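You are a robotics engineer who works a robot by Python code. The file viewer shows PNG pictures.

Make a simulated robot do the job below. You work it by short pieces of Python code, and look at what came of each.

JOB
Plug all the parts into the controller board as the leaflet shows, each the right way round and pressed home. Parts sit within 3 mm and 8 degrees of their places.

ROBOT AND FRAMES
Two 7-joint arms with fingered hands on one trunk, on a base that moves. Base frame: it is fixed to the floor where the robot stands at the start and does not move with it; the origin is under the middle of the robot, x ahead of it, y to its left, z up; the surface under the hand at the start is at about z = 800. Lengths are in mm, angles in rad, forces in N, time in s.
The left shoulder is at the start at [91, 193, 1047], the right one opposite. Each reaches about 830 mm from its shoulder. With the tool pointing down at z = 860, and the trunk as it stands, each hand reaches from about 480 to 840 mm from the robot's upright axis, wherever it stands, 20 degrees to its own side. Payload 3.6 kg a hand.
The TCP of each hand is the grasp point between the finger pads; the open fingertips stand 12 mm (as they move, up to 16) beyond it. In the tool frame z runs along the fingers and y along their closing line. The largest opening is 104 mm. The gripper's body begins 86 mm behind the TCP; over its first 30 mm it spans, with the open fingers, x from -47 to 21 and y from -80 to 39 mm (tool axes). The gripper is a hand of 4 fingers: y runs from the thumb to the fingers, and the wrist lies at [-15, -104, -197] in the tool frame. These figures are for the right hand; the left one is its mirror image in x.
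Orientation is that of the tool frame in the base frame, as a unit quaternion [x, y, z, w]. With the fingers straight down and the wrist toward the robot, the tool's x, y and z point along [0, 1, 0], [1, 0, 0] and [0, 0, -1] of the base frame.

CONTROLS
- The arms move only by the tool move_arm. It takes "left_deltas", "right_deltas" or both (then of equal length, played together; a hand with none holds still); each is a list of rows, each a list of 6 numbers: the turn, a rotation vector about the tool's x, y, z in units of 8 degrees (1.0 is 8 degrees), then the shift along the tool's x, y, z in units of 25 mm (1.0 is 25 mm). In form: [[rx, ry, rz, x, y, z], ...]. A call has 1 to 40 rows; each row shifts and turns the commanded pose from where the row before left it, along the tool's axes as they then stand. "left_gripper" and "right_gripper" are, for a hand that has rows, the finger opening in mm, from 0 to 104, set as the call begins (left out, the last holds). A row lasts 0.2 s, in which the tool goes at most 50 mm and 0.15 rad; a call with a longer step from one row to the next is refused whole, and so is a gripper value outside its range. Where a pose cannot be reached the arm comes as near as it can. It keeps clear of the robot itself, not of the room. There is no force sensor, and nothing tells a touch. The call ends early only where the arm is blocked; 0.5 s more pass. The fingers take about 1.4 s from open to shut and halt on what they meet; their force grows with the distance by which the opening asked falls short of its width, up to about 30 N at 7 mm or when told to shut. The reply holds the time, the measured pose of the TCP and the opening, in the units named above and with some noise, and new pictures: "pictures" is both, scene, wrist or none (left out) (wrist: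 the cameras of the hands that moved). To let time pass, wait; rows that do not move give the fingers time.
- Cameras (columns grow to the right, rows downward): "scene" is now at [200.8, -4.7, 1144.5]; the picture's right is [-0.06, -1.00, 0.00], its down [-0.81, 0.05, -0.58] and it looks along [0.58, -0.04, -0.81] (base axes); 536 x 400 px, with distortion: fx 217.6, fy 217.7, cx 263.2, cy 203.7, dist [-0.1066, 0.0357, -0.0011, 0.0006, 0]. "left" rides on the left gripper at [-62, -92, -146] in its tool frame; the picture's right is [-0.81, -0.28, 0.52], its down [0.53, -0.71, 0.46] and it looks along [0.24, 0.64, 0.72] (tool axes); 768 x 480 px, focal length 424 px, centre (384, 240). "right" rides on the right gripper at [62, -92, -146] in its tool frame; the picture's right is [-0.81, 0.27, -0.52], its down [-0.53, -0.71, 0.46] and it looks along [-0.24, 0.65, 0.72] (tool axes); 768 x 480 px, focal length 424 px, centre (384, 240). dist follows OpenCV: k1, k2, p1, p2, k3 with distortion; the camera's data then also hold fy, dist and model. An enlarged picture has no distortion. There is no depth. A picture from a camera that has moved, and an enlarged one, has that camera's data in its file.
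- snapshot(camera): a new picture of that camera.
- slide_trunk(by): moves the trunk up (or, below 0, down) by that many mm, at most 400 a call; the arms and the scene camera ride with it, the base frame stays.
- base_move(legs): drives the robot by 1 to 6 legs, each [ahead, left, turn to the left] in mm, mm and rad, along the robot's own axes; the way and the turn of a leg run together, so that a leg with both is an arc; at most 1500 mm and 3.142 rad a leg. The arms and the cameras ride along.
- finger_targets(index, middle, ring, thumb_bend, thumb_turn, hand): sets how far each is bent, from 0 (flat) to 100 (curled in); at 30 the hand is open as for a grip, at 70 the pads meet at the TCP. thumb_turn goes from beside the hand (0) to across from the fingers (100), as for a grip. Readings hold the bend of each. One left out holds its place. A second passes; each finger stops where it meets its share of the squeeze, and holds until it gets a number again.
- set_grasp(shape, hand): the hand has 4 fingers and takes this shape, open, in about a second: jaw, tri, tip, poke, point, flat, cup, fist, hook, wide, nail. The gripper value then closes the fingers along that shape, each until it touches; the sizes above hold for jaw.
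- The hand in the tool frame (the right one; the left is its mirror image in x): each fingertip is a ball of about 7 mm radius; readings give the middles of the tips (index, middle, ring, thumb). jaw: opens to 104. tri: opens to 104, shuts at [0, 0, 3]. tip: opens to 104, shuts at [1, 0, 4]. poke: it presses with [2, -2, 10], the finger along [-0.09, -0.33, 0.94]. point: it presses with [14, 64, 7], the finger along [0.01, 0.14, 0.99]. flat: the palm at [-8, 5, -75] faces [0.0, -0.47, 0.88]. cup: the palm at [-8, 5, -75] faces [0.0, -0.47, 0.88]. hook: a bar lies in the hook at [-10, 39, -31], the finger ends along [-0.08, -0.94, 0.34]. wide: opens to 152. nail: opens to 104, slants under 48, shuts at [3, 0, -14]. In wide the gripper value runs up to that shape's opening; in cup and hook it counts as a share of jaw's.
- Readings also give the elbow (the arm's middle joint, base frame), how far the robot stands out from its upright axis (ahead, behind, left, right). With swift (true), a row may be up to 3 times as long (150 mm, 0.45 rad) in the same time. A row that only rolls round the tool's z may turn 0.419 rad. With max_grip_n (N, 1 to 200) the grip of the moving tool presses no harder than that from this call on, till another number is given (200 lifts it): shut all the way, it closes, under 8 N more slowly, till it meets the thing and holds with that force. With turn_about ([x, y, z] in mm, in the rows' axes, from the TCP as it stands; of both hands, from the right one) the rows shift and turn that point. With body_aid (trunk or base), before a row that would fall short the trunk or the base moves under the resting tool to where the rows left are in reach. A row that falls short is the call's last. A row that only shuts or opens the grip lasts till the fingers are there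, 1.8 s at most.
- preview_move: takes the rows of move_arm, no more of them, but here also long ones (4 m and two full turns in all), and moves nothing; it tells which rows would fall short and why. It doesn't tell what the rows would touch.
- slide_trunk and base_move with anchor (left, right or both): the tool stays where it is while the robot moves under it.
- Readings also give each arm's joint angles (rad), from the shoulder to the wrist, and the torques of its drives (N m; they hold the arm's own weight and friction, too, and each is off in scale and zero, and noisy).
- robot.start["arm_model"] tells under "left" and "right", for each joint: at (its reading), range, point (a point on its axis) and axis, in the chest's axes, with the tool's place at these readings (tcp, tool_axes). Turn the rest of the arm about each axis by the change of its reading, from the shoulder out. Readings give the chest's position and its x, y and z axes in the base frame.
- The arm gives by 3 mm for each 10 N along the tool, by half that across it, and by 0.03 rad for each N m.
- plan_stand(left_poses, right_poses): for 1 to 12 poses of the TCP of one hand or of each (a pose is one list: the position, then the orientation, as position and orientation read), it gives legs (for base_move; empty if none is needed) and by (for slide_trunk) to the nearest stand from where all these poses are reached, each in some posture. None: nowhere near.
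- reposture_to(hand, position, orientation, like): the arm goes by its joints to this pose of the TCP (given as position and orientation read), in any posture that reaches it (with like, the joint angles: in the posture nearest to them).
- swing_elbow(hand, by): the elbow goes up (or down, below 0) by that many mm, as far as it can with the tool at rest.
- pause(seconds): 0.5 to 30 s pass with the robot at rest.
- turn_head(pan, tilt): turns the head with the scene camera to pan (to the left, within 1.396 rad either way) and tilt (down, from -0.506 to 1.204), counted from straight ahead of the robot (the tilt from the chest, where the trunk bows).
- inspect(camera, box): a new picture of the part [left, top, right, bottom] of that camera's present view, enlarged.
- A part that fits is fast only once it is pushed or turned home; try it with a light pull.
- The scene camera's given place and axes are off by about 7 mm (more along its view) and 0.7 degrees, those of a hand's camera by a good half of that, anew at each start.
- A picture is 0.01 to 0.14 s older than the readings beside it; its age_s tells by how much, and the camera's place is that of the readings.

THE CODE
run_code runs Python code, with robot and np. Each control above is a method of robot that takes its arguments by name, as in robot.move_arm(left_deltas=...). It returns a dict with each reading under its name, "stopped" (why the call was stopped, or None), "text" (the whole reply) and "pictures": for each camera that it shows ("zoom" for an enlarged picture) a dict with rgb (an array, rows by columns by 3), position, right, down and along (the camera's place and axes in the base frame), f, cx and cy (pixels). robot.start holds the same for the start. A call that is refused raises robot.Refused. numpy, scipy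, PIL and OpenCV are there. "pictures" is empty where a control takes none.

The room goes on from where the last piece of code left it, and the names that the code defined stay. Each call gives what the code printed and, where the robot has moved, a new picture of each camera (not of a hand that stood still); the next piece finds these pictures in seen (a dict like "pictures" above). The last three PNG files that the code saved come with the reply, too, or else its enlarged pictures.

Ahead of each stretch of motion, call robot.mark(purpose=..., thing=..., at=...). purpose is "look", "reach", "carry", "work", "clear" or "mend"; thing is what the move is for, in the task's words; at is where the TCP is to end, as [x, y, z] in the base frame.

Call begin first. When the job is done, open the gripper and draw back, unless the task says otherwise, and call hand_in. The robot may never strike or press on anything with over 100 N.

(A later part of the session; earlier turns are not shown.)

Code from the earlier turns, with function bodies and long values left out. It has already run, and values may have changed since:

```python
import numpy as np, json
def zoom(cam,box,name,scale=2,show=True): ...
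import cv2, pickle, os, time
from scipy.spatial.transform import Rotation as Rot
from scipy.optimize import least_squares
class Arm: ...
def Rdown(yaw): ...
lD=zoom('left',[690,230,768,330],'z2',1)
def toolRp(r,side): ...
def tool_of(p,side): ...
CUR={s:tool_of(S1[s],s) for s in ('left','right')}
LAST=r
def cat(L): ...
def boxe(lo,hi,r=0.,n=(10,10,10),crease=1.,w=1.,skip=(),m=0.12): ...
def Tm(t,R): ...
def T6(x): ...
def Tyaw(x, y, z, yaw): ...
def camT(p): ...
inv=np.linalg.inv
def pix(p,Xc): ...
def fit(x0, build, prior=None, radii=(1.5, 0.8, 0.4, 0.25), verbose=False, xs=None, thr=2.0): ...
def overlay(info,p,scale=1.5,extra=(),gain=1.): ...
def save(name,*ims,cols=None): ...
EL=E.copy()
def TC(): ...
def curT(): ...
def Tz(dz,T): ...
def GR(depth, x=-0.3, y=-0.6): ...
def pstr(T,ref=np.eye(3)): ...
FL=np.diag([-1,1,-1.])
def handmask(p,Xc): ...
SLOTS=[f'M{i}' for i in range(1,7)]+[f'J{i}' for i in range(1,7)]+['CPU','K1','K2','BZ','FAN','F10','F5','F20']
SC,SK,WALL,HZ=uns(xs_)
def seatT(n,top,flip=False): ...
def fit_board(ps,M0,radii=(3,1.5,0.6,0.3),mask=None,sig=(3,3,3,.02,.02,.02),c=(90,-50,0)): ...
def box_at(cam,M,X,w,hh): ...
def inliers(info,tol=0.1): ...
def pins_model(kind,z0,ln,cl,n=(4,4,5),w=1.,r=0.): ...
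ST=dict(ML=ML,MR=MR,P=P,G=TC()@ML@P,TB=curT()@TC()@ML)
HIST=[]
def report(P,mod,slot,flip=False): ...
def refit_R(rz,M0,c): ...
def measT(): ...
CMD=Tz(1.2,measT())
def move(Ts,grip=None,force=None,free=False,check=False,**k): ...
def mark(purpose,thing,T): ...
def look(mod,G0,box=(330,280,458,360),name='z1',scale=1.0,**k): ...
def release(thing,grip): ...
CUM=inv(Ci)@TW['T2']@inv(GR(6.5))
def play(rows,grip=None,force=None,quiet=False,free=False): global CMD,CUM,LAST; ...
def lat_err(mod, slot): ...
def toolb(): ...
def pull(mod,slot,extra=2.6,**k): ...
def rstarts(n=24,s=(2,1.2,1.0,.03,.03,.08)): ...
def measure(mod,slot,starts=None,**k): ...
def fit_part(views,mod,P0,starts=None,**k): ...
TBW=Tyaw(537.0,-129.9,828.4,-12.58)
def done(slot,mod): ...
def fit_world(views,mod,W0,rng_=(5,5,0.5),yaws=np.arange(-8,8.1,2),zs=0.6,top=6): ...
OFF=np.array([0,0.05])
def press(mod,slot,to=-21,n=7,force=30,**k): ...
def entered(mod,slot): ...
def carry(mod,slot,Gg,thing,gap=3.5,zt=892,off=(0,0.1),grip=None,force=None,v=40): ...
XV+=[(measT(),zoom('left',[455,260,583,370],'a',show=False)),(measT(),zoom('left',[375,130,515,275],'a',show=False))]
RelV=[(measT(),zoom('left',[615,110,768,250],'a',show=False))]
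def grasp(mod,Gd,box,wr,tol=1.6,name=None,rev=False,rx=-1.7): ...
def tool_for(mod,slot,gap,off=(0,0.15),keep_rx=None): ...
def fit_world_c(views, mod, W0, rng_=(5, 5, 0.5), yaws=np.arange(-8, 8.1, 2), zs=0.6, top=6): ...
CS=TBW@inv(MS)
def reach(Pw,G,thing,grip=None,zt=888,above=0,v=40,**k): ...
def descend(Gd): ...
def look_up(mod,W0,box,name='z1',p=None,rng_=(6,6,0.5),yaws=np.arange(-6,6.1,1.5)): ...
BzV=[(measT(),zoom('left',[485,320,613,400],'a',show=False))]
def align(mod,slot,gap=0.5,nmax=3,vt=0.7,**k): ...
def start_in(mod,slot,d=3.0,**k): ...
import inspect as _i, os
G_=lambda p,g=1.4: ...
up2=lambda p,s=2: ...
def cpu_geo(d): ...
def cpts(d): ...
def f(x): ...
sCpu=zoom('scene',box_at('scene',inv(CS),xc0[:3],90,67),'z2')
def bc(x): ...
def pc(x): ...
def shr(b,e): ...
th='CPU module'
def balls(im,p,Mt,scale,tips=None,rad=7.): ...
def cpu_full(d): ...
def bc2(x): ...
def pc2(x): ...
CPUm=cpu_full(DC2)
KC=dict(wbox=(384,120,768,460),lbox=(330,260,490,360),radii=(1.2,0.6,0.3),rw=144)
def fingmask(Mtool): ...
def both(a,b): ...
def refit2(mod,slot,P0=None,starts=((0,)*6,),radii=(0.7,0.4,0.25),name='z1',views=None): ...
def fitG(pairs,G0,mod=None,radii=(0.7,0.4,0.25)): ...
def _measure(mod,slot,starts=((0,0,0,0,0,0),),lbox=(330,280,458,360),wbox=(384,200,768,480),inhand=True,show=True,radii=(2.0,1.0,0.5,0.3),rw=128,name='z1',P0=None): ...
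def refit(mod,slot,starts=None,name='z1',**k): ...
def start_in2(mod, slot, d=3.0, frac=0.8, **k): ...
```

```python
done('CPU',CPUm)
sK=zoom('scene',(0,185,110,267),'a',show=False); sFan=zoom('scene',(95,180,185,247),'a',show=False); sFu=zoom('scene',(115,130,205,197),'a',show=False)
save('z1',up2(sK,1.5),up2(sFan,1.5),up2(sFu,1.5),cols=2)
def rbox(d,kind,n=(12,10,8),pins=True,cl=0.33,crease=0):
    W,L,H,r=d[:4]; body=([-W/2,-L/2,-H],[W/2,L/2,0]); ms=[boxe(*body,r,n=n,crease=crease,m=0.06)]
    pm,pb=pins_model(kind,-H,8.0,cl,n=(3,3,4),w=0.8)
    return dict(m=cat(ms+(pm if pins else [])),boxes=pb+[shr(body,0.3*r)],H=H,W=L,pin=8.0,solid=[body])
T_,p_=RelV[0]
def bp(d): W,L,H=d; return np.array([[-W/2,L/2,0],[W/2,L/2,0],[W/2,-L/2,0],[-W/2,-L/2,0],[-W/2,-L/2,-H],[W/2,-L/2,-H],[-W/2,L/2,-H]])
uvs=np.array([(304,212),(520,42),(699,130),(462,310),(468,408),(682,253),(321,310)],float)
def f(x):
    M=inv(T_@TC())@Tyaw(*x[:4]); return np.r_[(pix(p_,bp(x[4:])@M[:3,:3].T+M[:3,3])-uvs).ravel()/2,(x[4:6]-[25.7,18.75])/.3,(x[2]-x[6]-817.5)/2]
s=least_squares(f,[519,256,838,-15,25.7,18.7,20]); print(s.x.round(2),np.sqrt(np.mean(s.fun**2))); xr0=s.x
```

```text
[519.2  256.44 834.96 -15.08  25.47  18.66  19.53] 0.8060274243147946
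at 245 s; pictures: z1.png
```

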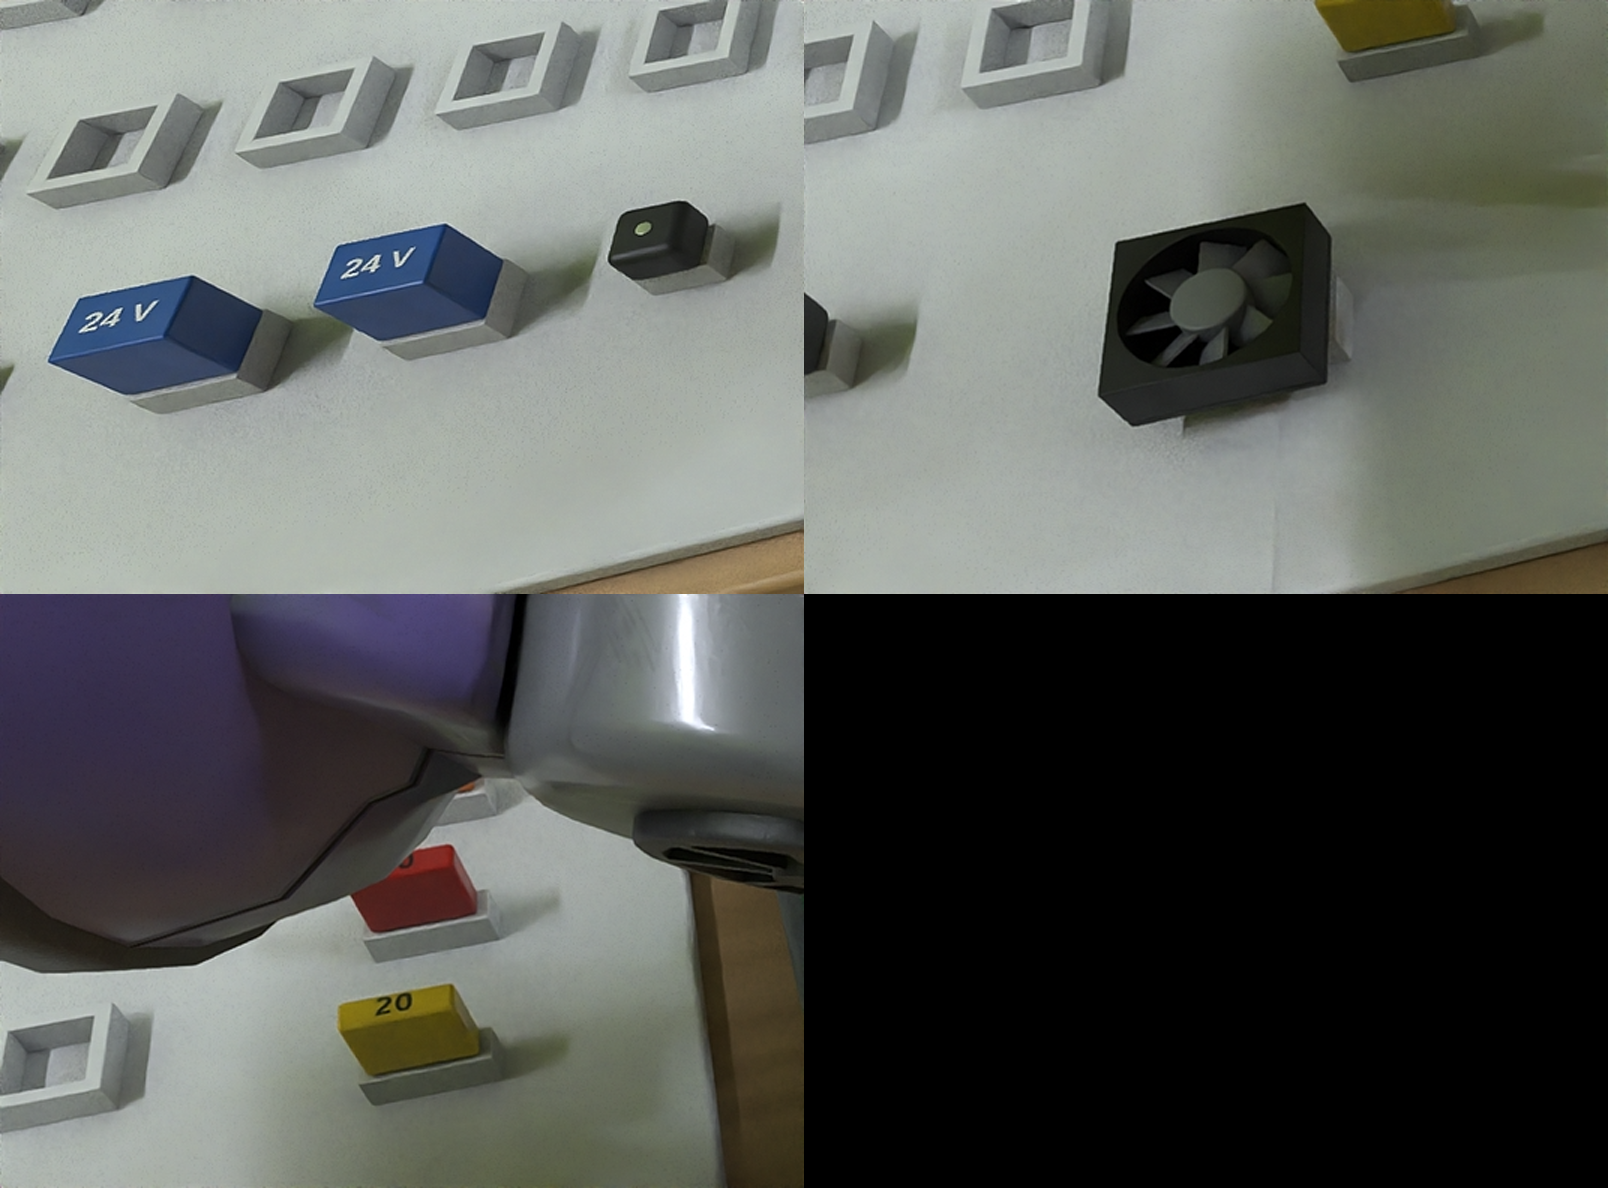

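```python
def shape_fit(mk_mod,d0,sd0,views,radii=(0.8,0.5,0.3,0.25),psig=(3,3,2,.012,.012,.05)):
    # views: (picture, model->camera, mask)
    n=len(d0); N=len(views)
    def b(x):
        mod=mk_mod(x[:n]); return [dict(p=q,m=mod['m'],boxes=mod['boxes'],M=M@T6(x[n+6*i:n+6+6*i]),mask=mk_) for i,(q,M,mk_) in enumerate(views)]
    x,sd,inf=fit(np.r_[d0,np.zeros(6*N)],b,lambda x:np.r_[(x[:n]-d0)/sd0,x[n:]/np.tile(psig,N)],radii=radii,xs=np.r_[np.ones(n),np.tile([1,1,1,.02,.02,.02],N)])
    print('dims',x[:n].round(2),sd[:n].round(2),inf['n'],round(inf['rms'],2)); return x[:n],[M@T6(x[n+6*i:n+6+6*i]) for i,(q,M,mk_) in enumerate(views)],inf
def locate(C,p,mod,W0,rng_=(6,6,2),zs=2):
    W,i_=fit_world_c([(C,p)],mod,W0,rng_=rng_,yaws=np.array([-1.5,0,1.5]),zs=zs); return (p,inv(C)@W,None)
print(pstr(CS),pstr(camT(sK)),pstr(camT(sCpu)))
CS2=camT(sK)@inv(camT(sCpu))@CS
mkR=lambda d:rbox(d,'K',pins=False); dR=np.array([25.6,18.7,19.5,0.8])
VV=[(RelV[0][0]@TC(),RelV[0][1],(519,256)),(RelV[1][0]@TC(),RelV[1][1],(504,201)),(CS2,sK,(519,256)),(CS2,sK,(504,201))]
V=[locate(C,p,mkR(dR),Tyaw(*xy,835.5,-14.9)) for C,p,xy in VV]
dR,Ms,inf=shape_fit(mkR,dR,np.array([.15,.15,2,.2]),V)
for (C,p,xy),M in zip(VV,Ms): print(pstr(C@M))
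save('z1',*[overlay(inf,q,1.,gain=1.4) for q in (RelV[0][1],RelV[1][1],sK)],cols=2)
mkB=lambda d:rbox(d,'BZ',n=(7,7,3),pins=False); dB=np.array([17.7,17.7,11.5,3.0])
VB=[(BzV[0][0]@TC(),BzV[0][1]),(CS2,sK),(camT(lD)@T6(EL),lD)]
V=[locate(C,p,mkB(dB),Tyaw(487,146,828.5,-14.9)) for C,p in VB]
dB,Ms,inf=shape_fit(mkB,dB,np.array([.15,.15,2,.6]),V,radii=(1.2,0.8,0.5,0.3))
for (C,p),M in zip(VB,Ms): print(pstr(C@M))
save('z2',*[overlay(inf,q,1.,gain=1.4) for C,q in VB],cols=2)
mkF=lambda d:rbox(d,'F',n=(12,4,7),pins=False); dF=np.array([26.6,8.8,16,1.2])
YF,RF,OF=(513,8),(561,-5),(609,-18)
VF=[(XV[i][0]@TC(),XV[i][1],xy) for i,xy in ((0,YF),(3,OF),(5,OF),(6,RF),(7,YF),(8,OF),(8,RF))]
V=[locate(C,p,mkF(dF),Tyaw(*xy,832.5,-14.9)) for C,p,xy in VF]
dF,Ms,inf=shape_fit(mkF,dF,np.array([.15,.15,2,.4]),V,radii=(1.2,0.8,0.5,0.3))
for (C,p,xy),M in zip(VF,Ms): print(pstr(C@M))
save('z3',*[overlay(inf,q,.8,gain=1.4) for C,q,xy in VF[:6]],cols=2)
```

```text
[ 159.58  -34.54 1147.34] rot [-77.91 136.04 -42.87] [ 162.   -33.  1142.4] rot [-77.53 136.25 -43.52] [ 161.8  -33.1 1142.9] rot [-77.54 136.24 -43.51]
[518.81 257.56 837.07] -14.9 54.9 [60]
[503.11 200.86 836.87] -14.9 42.0 [49]
[515.43 251.14 840.21] -15.6 55.6 [60]
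[501.47 196.46 839.51] -15.4 54.9 [60]
dims [25.49 18.72 19.87  0.86] [0.09 0.08 0.09 0.13] [60, 49, 60, 60] 0.4
[518.7  257.71 837.32] rot [  -0.06   -0.18 -104.88]
[503.33 200.7  837.46] rot [  -0.58    0.33 -104.84]
[516.16 251.76 839.73] rot [  -0.18   -0.2  -105.33]
[501.94 196.8  839.26] rot [  -0.43   -0.02 -105.17]
[488.75 146.37 829.69] -14.9 33.4 [34]
[486.37 141.69 832.15] -14.5 31.2 [34]
[490.2  148.41 831.52] -15.2 33.2 [34]
dims [17.66 17.63 11.85  2.99] [0.07 0.1  0.14 0.14] [34, 34, 34] 0.33
[488.74 146.35 829.71] rot [  -0.12    0.22 -104.9 ]
[487.05 142.04 831.65] rot [   0.06    0.09 -104.39]
[490.29 148.34 831.43] rot [   0.12    0.09 -105.06]
[513.54   5.95 833.57] -15.3 38.6 [43]
[609.98 -20.63 835.04] -14.8 30.0 [32]
[609.99 -20.86 833.91] -15.2 34.3 [45]
[562.39  -7.99 834.83] -15.3 41.6 [46]
[513.36   4.26 834.5 ] -15.1 32.2 [46]
[609.37 -21.49 833.89] -15.0 33.5 [34]
[561.46  -8.66 833.92] -14.9 32.2 [34]
dims [26.48  8.61 17.66  0.9 ] [0.09 0.08 0.12 0.14] [46, 46, 46, 46, 46, 46, 46] 0.57
[510.45   1.85 830.04] rot [  -2.99   -0.17 -103.86]
[610.11 -20.7  834.86] rot [  -0.39    0.83 -104.79]
[610.12 -20.92 834.86] rot [   0.08   -0.06 -104.99]
[562.49  -7.95 834.52] rot [  -0.59    0.13 -105.15]
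[513.2    4.26 834.72] rot [  -0.03    0.07 -105.07]
[608.85 -21.39 834.26] rot [  -0.46    0.43 -105.14]
[561.13  -8.61 834.2 ] rot [   0.2     0.1  -104.83]
at 245 s; pictures: z1.png, z2.png, z3.png
```

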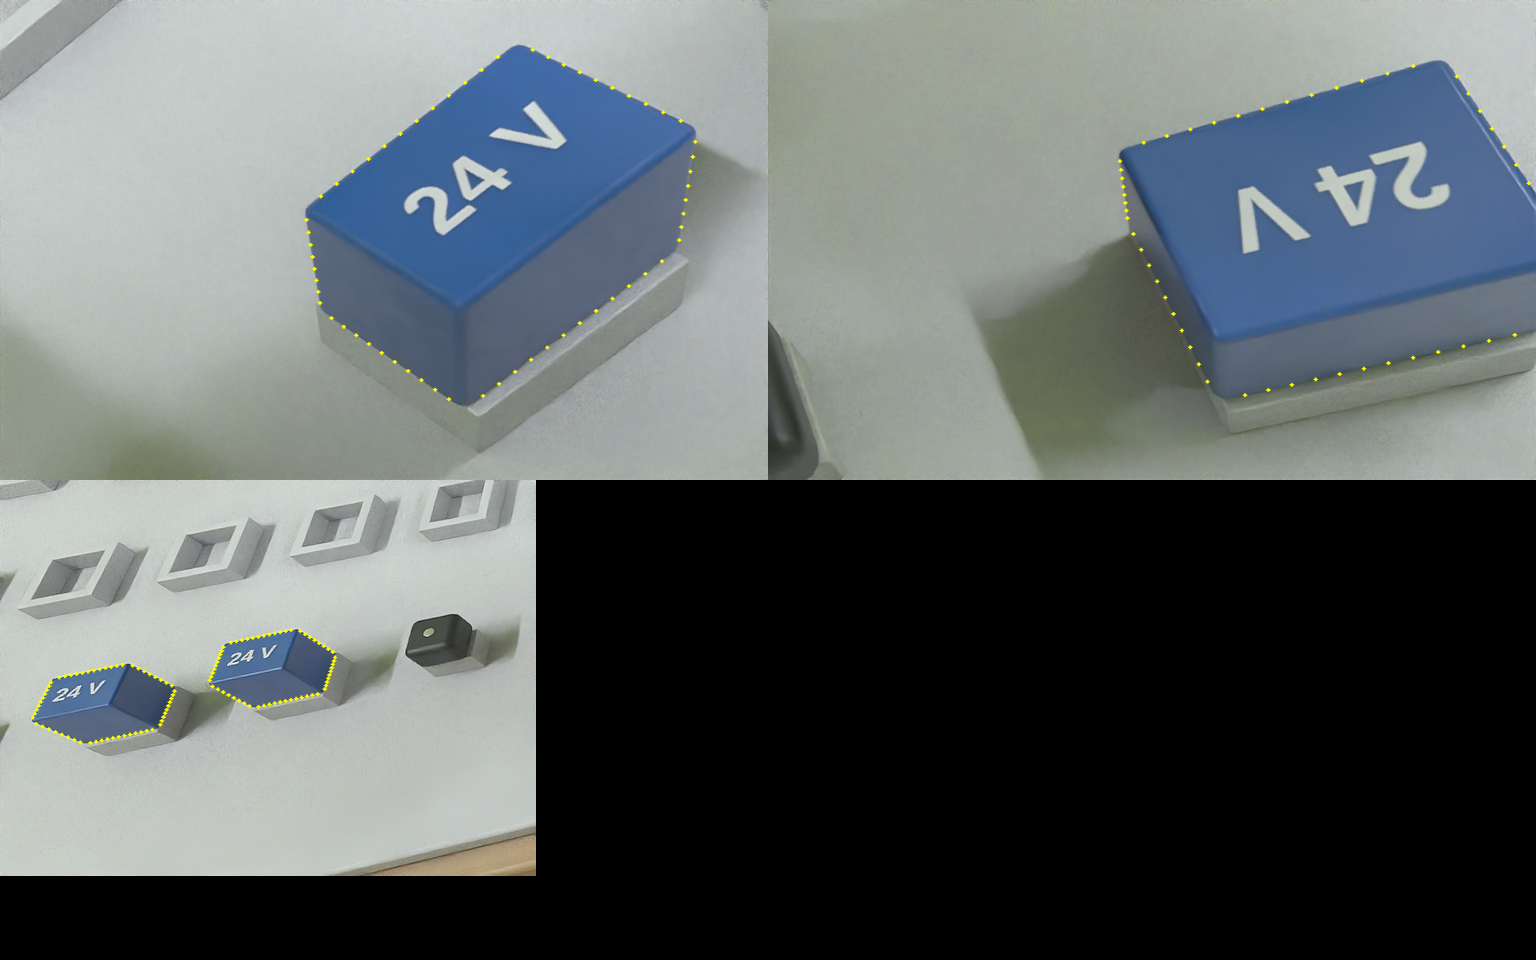

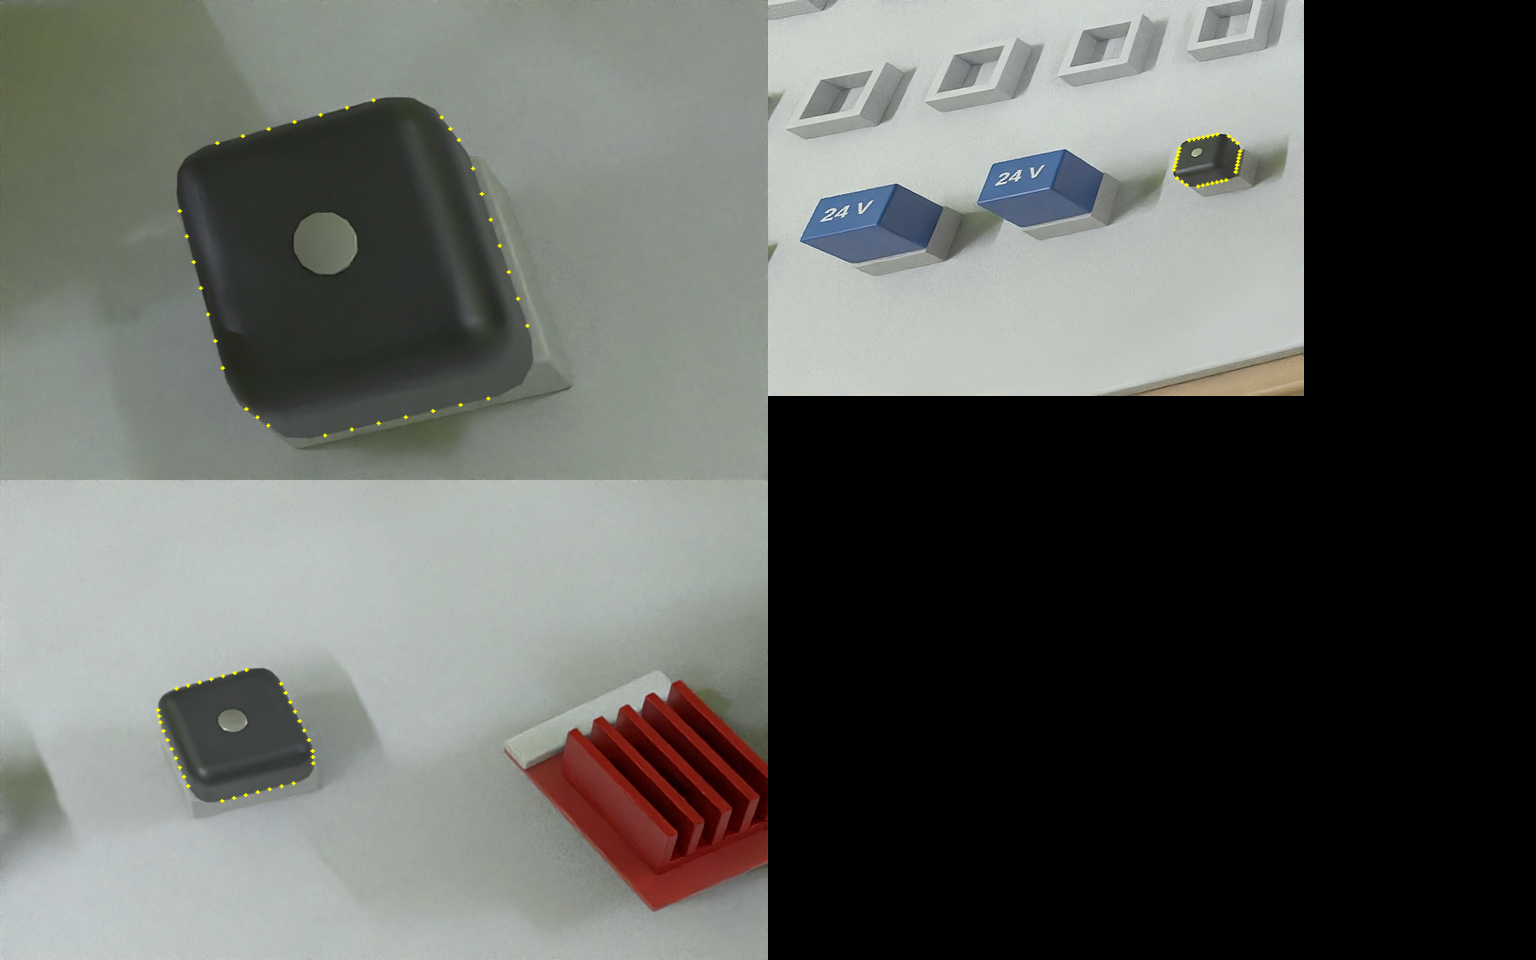

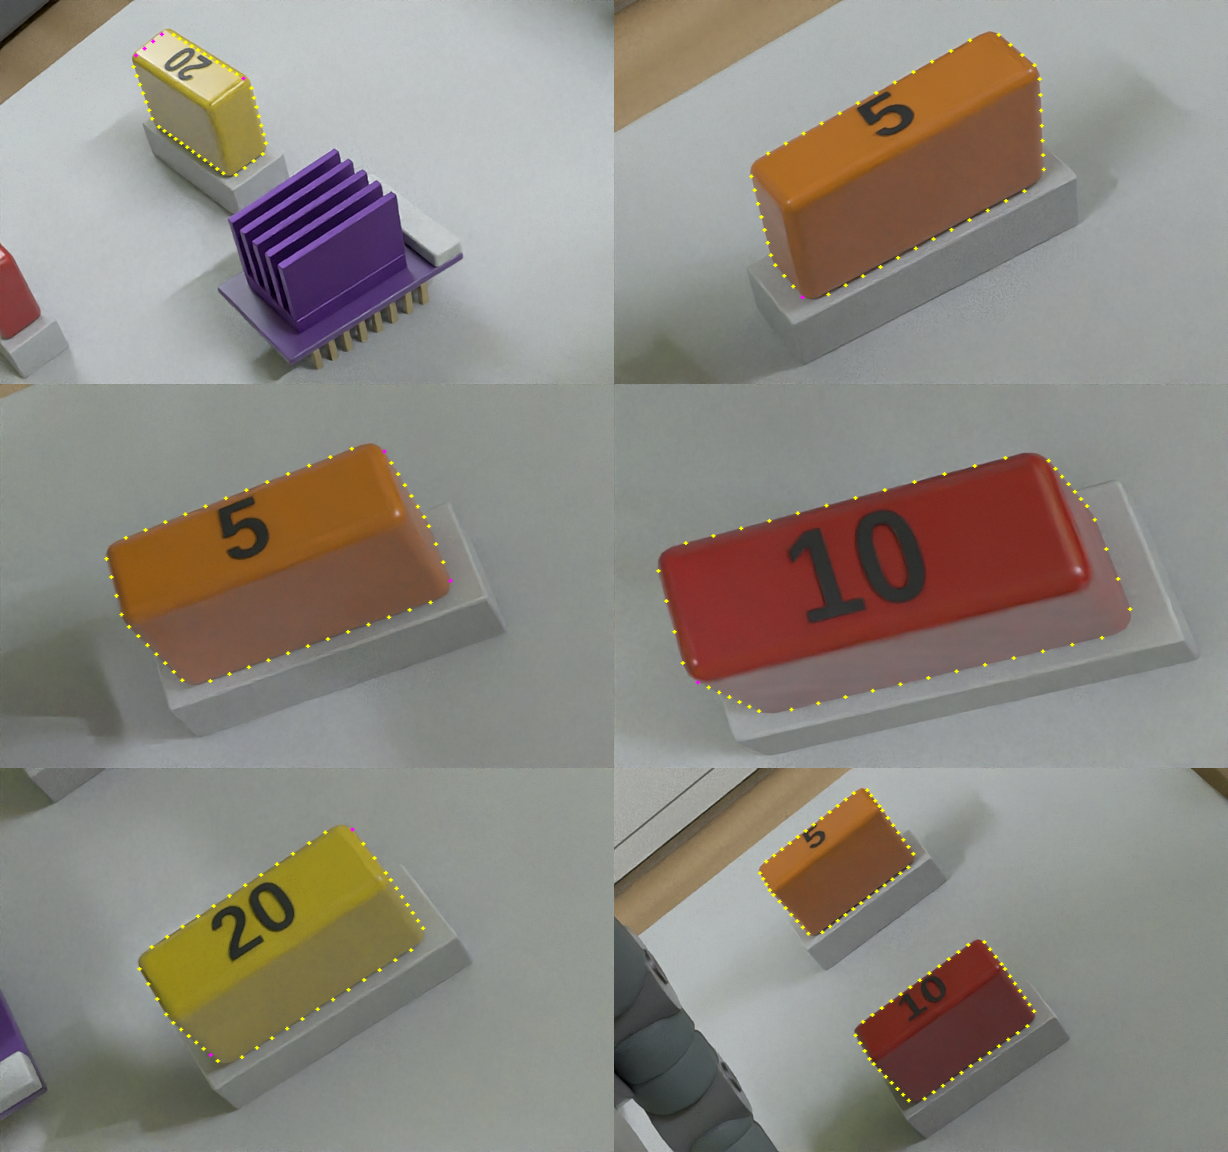

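```python
dF=np.array([26.5,8.62,17.7,1.0])
REL=rbox(dR,'K'); BZm=rbox(dB,'BZ',n=(7,7,3)); FUS=rbox(dF,'F',n=(12,4,7))
WK=[Tyaw(518.7,257.6,837.3,-14.9),Tyaw(503.3,200.8,837.3,-14.9)]; WBz=Tyaw(488.8,146.4,829.5,-14.9)
WF={'F10':Tyaw(561.8,-8.3,834.6,-14.9),'F5':Tyaw(609.7,-21,834.8,-14.9),'F20':Tyaw(513.3,4.3,834.7,-14.9)}; WFan=Tyaw(443,60,831,-14.9)
Gs=GR(5,-0.6,-0.3)
PZ={'K1p':WK[0]@inv(Gs),'K2p':WK[1]@inv(Gs),'BZp':WBz@inv(Gs),'FANp':WFan@inv(Gs),**{k+'p':w@inv(Gs) for k,w in WF.items()}}
for n_,H_ in (('K1',20),('K2',20),('BZ',12),('F10',18),('F5',18),('F20',18),('FAN',14)): PZ[n_]=TBW@seatT(n_,HZ+H_)@inv(Gs)
p7=lambda T:np.r_[T[:3,3],Rot.from_matrix(T[:3,:3]).as_quat()].round(4).tolist()
for k_,T in PZ.items():
    r=robot.plan_stand(left_poses=[p7(T),p7(Tz(55,T))]); print(k_,T[:3,3].round(),{a:b for a,b in r.items() if a in('legs','by')})
Rr,tr=toolRp(LAST,'right'); TRo=Tm(tr,Rr)
r=robot.plan_stand(left_poses=[p7(PZ[k]) for k in ('K1p','K2p','BZp','FANp','F5p','K1','BZ','F10','F20','FAN')],right_poses=[p7(TRo)]); print(r['text'])
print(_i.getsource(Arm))
```

```text
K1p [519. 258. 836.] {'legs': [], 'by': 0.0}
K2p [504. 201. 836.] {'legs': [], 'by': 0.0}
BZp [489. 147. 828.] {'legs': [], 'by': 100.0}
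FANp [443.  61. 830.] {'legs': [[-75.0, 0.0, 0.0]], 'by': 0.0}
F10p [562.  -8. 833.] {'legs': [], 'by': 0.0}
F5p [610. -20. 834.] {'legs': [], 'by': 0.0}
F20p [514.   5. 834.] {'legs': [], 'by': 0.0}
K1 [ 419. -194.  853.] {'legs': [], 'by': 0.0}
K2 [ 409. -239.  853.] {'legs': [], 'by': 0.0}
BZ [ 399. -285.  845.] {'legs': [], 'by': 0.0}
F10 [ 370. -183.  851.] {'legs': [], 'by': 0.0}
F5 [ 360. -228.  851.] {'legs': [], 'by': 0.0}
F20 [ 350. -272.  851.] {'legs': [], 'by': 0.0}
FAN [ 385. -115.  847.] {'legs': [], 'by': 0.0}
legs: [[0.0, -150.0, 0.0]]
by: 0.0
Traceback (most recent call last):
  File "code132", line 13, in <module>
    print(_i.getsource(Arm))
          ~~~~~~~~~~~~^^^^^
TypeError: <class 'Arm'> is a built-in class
at 245 s; pictures: scene
```

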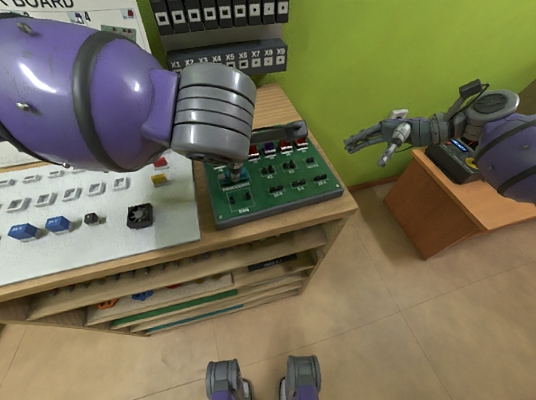

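```python
release(th,31)
Tup=Tm(np.r_[CMD[:2,3],892.],Rdown(-13.5)); mark('clear',th,Tup); move([(Tz(14,CMD),6),Tup],v=25,w=0.08,free=True)
def remeasure_board(box=(384,120,768,460),radii=(6,3,1.5,0.6,0.3)):
    lw=zoom('left',box,'a',show=False); ML,sd,iL=fit_board([lw],inv(measT()@TC())@ST['TB'],mask=handmask,radii=radii,sig=(8,8,5,.02,.02,.03))
    TB_=measT()@TC()@ML; print('board',pstr(TB_),iL['n'],round(iL['rms'],2),round(inliers(iL))); return TB_,iL,lw
TBa,iL,lw=remeasure_board()
robot.mark(purpose='reach',thing='first relay (step back to bring the near parts in reach)',at=CMD[:3,3].round(1).tolist())
r=robot.base_move(legs=[[-80,-63,0]],anchor='both'); print(r['text']); LAST=r
```

```text
t 247.3 rows 4 stop None pos [ 432.8 -126.3  893.2] act-cmd [ 0.6 -0.1  1.2] [-0.03  0.07 -0.01] w 33.1 tips [0.5, 23.2, 3.5] [0.3, -22.8, 3.5] tq [13.67, -0.71, 6.15]
board [ 538.72 -129.    827.31] rot [   0.14    0.17 -102.52] [553] 0.4 513
time_s: 250.0
left_position: [434.4, -124.2, 891.2]
left_orientation: [0.785, 0.62, -0.002, 0.0]
left_gripper_width: 33.1
left_shape: tip
left_bend: [57.0, 93.0, 95.0, 58.0, 100.0]
left_fingertips: [[0.5, 23.2, 3.5], [8.8, -3.2, -46.7], [24.5, -6.8, -55.2], [0.3, -22.8, 3.5]]
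left_joint angles: [2.339, 0.654, -1.621, 1.95, 1.054, -1.541, 1.545]
left_joint torques: [15.16, -0.12, 6.98, -1.43, -1.07, -0.05, 0.13]
left_elbow: [364.7, 200.0, 1087.3]
right_position: [367.2, -413.4, 822.0]
right_orientation: [0.709, 0.456, 0.317, -0.435]
right_gripper_width: 103.7
right_shape: jaw
right_bend: [30.0, 30.0, 30.0, 30.0, 97.0]
right_fingertips: [[5.8, 57.8, 3.1], [-11.1, 58.6, 3.4], [-27.8, 58.9, -0.4], [-0.4, -58.7, 1.8]]
right_joint angles: [1.616, 0.658, -0.717, 0.901, -1.241, 1.319, -2.894]
right_joint torques: [15.15, 4.62, 4.99, 3.89, 0.83, -0.32, 0.05]
right_elbow: [0.4, -431.8, 929.3]
trunk travel left (down, up): [-277.0, 259.0]
robot x, y, heading: [-112.0, 44.9, -0.469]
stands out: [719.0, 288.0, 421.0, 470.0]
chest position: [-47.1, 11.6, 1059.7]
chest axes: [[0.7257, -0.3713, -0.5792], [0.4554, 0.8903, -0.0001], [0.5157, -0.2637, 0.8152]]
head pan, tilt: [-0.061, 0.953]
at 250 s; pictures: scene, left, 723_zoom.png
```

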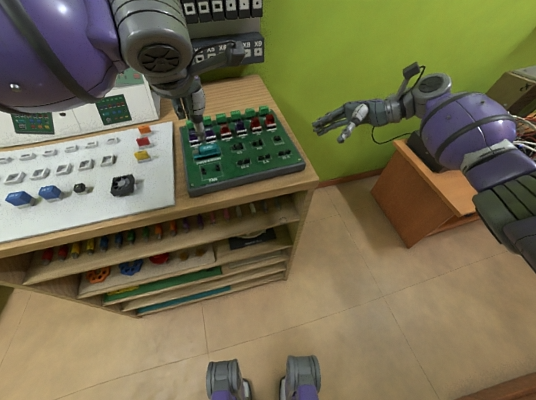

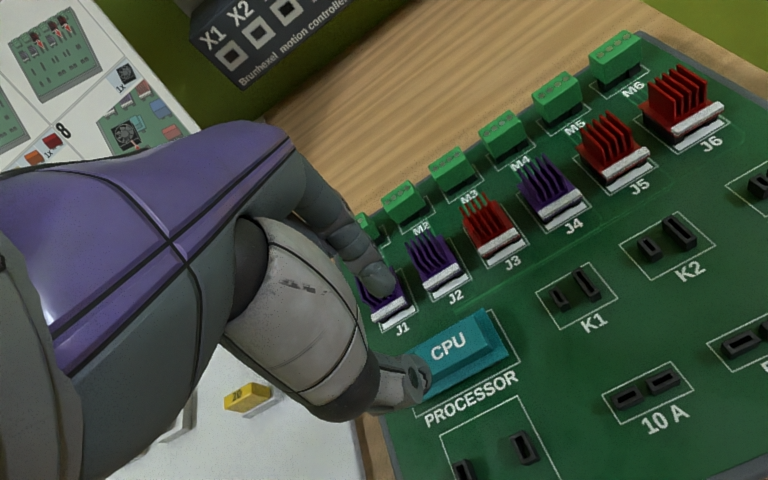

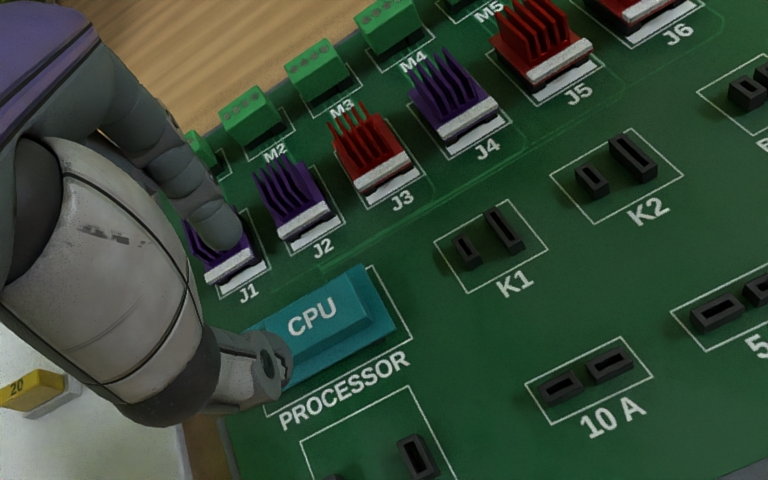

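```python
rs=robot.snapshot(camera='left'); print([k for k in rs.keys()][:8])
CUR['left']=tool_of(rs['pictures']['left'],'left'); print(pstr(measT()))
TBb,iL,lw=remeasure_board(); print('shift',pstr(TBb@inv(TBa)),(TBb-TBa)[:3,3])
rw_=zoom('right',(0,120,512,440),'a',show=False)
MRn,sd,iR=fit_board([rw_],ST['MR'],radii=(6,3,1.5,0.6,0.3),sig=(5,5,5,.01,.01,.01)); print(pstr(inv(MRn)),iR['n'],iR['rms'],inliers(iR))
save('z1',overlay(iR,rw_,1.5,gain=1.4))
```

```text
['stopped', 'text', 'taken', 'pictures']
[ 434.92 -125.2   891.28] rot [-141.31 -111.46    0.28]
board [ 538.41 -129.04  826.26] rot [   0.04    0.12 -102.62] [517] 0.37 480
shift [-0.66 -0.45 -0.88] rot [-0.09  0.04 -0.09] [-0.31 -0.04 -1.04]
[ 418.28 -152.47  138.45] rot [-146.66    3.5    46.74] [542] 0.9249954476669278 354.6372085235403
at 250 s; pictures: z1.png
```

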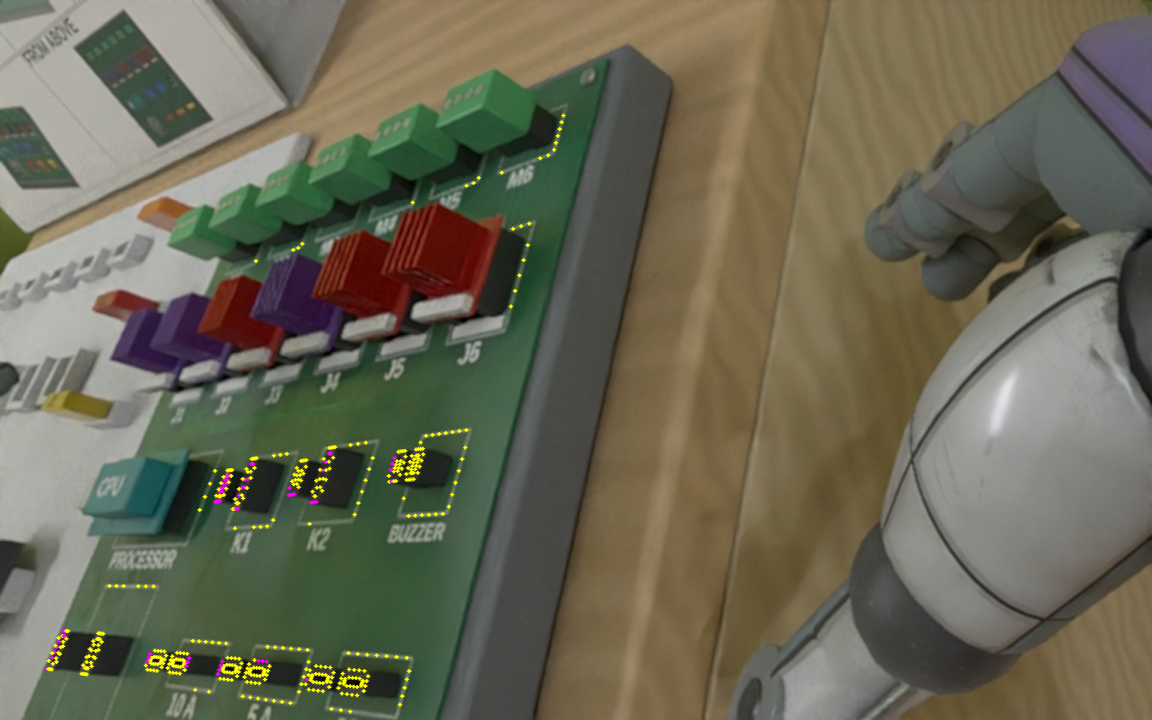

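```python
tl=[zoom('right',box_at('right',MRn,X,160,100),'a',show=False) for X in ([130,-103,4],[130,-154,4],[60,-150,4],[183,-30,0])]
MRn,sd,iR=fit_board(tl,MRn,radii=(1.5,0.6,0.4,0.3),sig=(2,2,2,.005,.005,.005)); print(pstr(inv(MRn)),iR['n'],round(iR['rms'],2))
ST['MR']=MRn; ST['TB']=TBb; TBW=Tyaw(538.5,-129.3,826.4,-12.6)
C0=measT(); CUM=np.eye(4); FREE=[(CUM.copy(),measT(),0.6)]; CMD=C0@CUM
th='first relay'; Gd=GR(5.5,-0.6,-0.3); RB=(330,270,490,370)
reach(WK[1],Gd,th,grip=32,zt=892)
G=look(REL,Gd,box=RB,scale=1.2)
```

```text
[ 418.08 -152.57  138.04] rot [-146.6     3.49   46.8 ] [307, 314, 330, 67] 0.87
t 253.1 rows 14 stop None pos [502.2 203.4 837. ] act-cmd [-1.5  2.1  1.4] [0.29 0.03 0.27] w 33.4 tips [0.5, 23.2, 3.5] [0.2, -23.9, 3.2] tq [4.79, 0.57, 6.68]
 part in tool [-1.73  1.07  0.05] rot [ 0.26  0.01 -0.44] n [50] 0.53 inl 47.4 world [502.81 201.43 836.96] rot [   0.37    0.05 -105.07]
at 253 s; pictures: scene, left, z1.png
```

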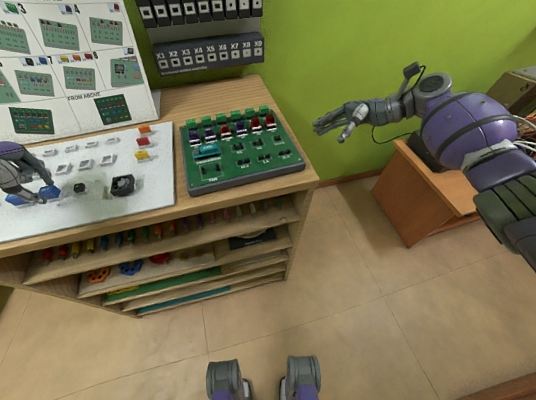

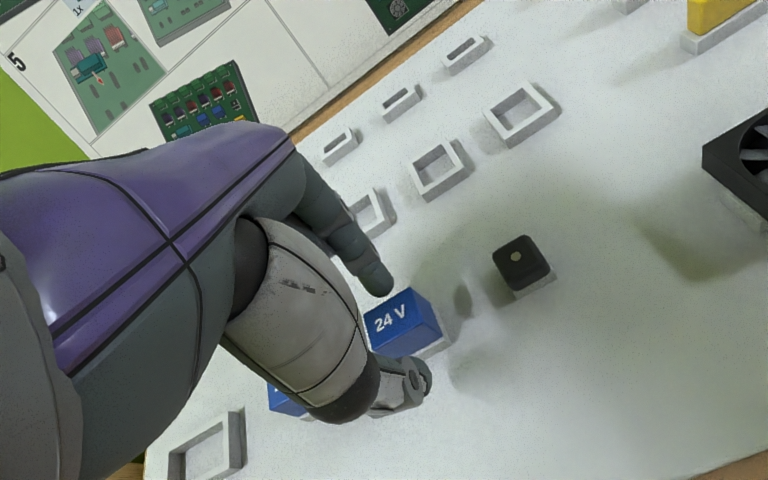

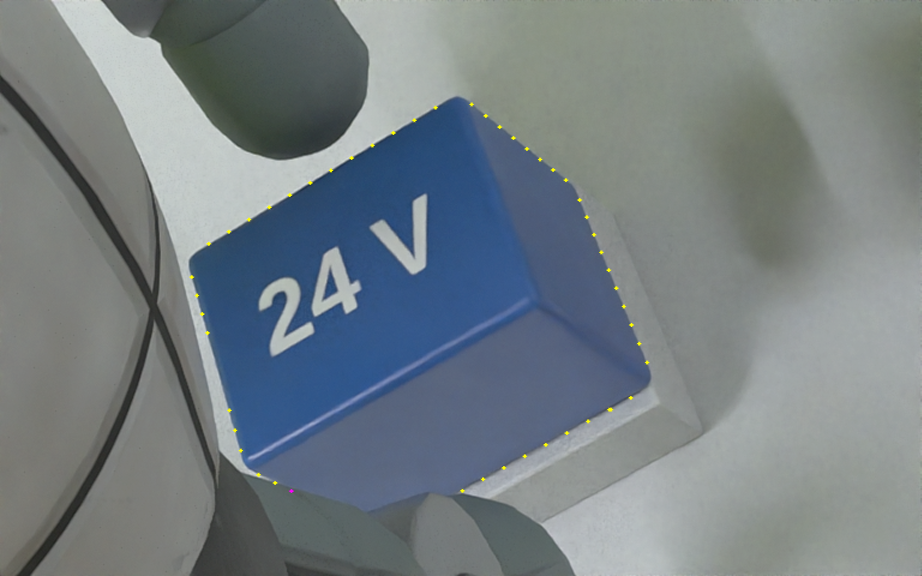

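```python
BzV.append((measT(),zoom('left',(460,225,588,305),'a',show=False))); FanV=[(measT(),zoom('left',(608,110,768,250),'a',show=False))]
Wb_,i_=fit_world(BzV[-1:],BZm,WBz,rng_=(4,4,1),yaws=np.array([-1.5,0,1.5]),zs=1)
Gg=grasp(REL,Gd,RB,(14,19.5),tol=1.5,name='z1'); print(pstr(Gg,FL))
```

```text
[487.94 147.21 829.67] -15.0 33.4 [34]
t 254.0 rows 2 stop None pos [503.6 199.8 835.2] act-cmd [ 0.3 -1.8 -0. ] [-0.    0.01 -0.02] w 33.4 tips [0.5, 23.2, 3.5] [0.2, -23.9, 3.2] tq [4.73, -0.4, 6.61]
t 255.3 rows 1 stop None pos [503.7 199.7 835.1] act-cmd [ 0.4 -1.9 -0.1] [-0.    0.03 -0.02] w 16.5 tips [-0.9, 13.9, 3.9] [-0.6, -16.0, 3.0] tq [4.95, 0.32, 6.71]
 part in tool [-0.22 -1.22 -2.41] rot [-0.76 -0.17 -1.05] n [41] 0.49 inl 35.2 world [502.47 199.76 837.54] rot [  -0.56    0.84 -105.73]
[-0.52 -0.82 -2.21] rot [-1.7   0.   -0.83]
at 255 s; pictures: scene, left, z1.png
```

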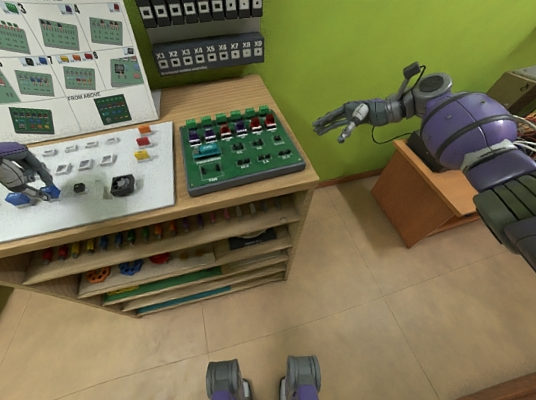

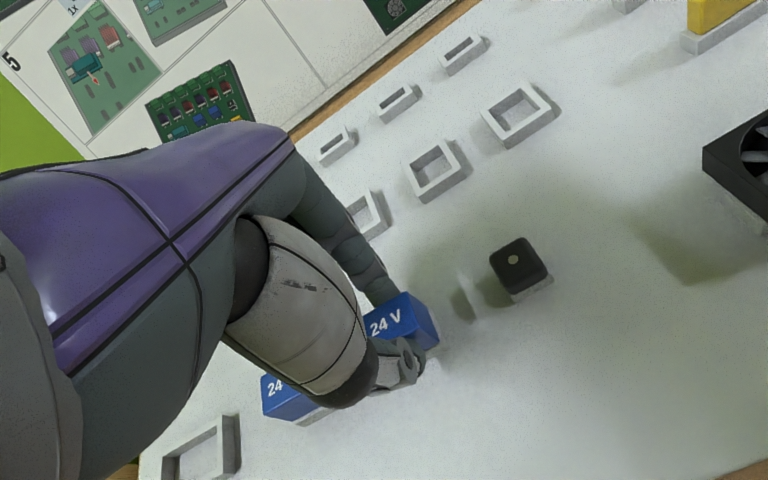

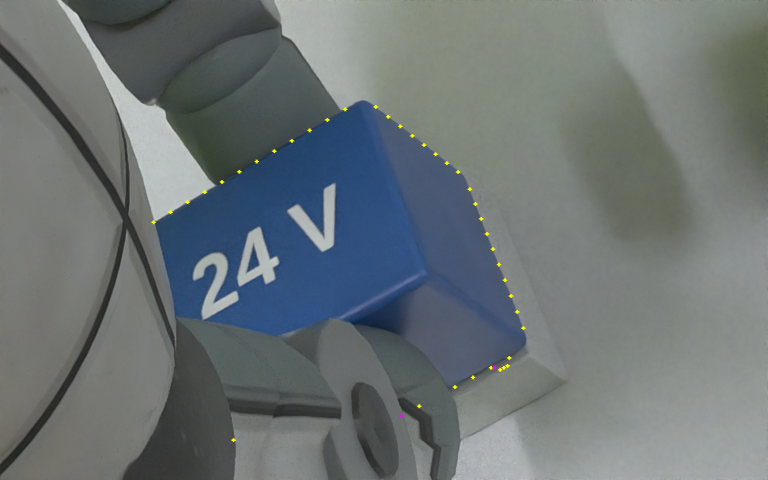

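```python
carry(REL,'K1',Gg,th,gap=3.5,grip=0,force=20,zt=890)
KK=dict(wbox=(384,120,768,460),lbox=(330,280,474,370),radii=(1.2,0.6,0.3),rw=128)
e=_measure(REL,'K1','grid',**KK)
save('z2',cv2.resize(G_(ST['rz'],1.6),None,fx=1.8,fy=1.8,interpolation=cv2.INTER_CUBIC))
```

```text
t 259.2 rows 16 stop None pos [ 419.3 -195.8  865. ] act-cmd [ 0.1 -1.7  1.4] [-0.07  0.07 -0.15] w 13.9 tips [-1.0, 13.3, 5.1] [-1.6, -13.4, 2.6] tq [15.7, -0.1, 7.01]
 L [520, 29] 0.48 R [148] 0.77 part [30, 53] 0.54 inl [72.1, 72.0, 72.0] | in tool [-0.74 -0.29 -2.28] rot [-0.65 -1.06  2.  ] | tool [  90.45 -100.95   37.95] rot [-1.75 -0.23 -0.6 ]
 pin tips vs slots [[2.1, 2.15, 4.14], [2.09, 2.77, 4.47]] rot [ 1.11 -1.33  2.58]
at 259 s; pictures: scene, left, z1.png, z2.png
```

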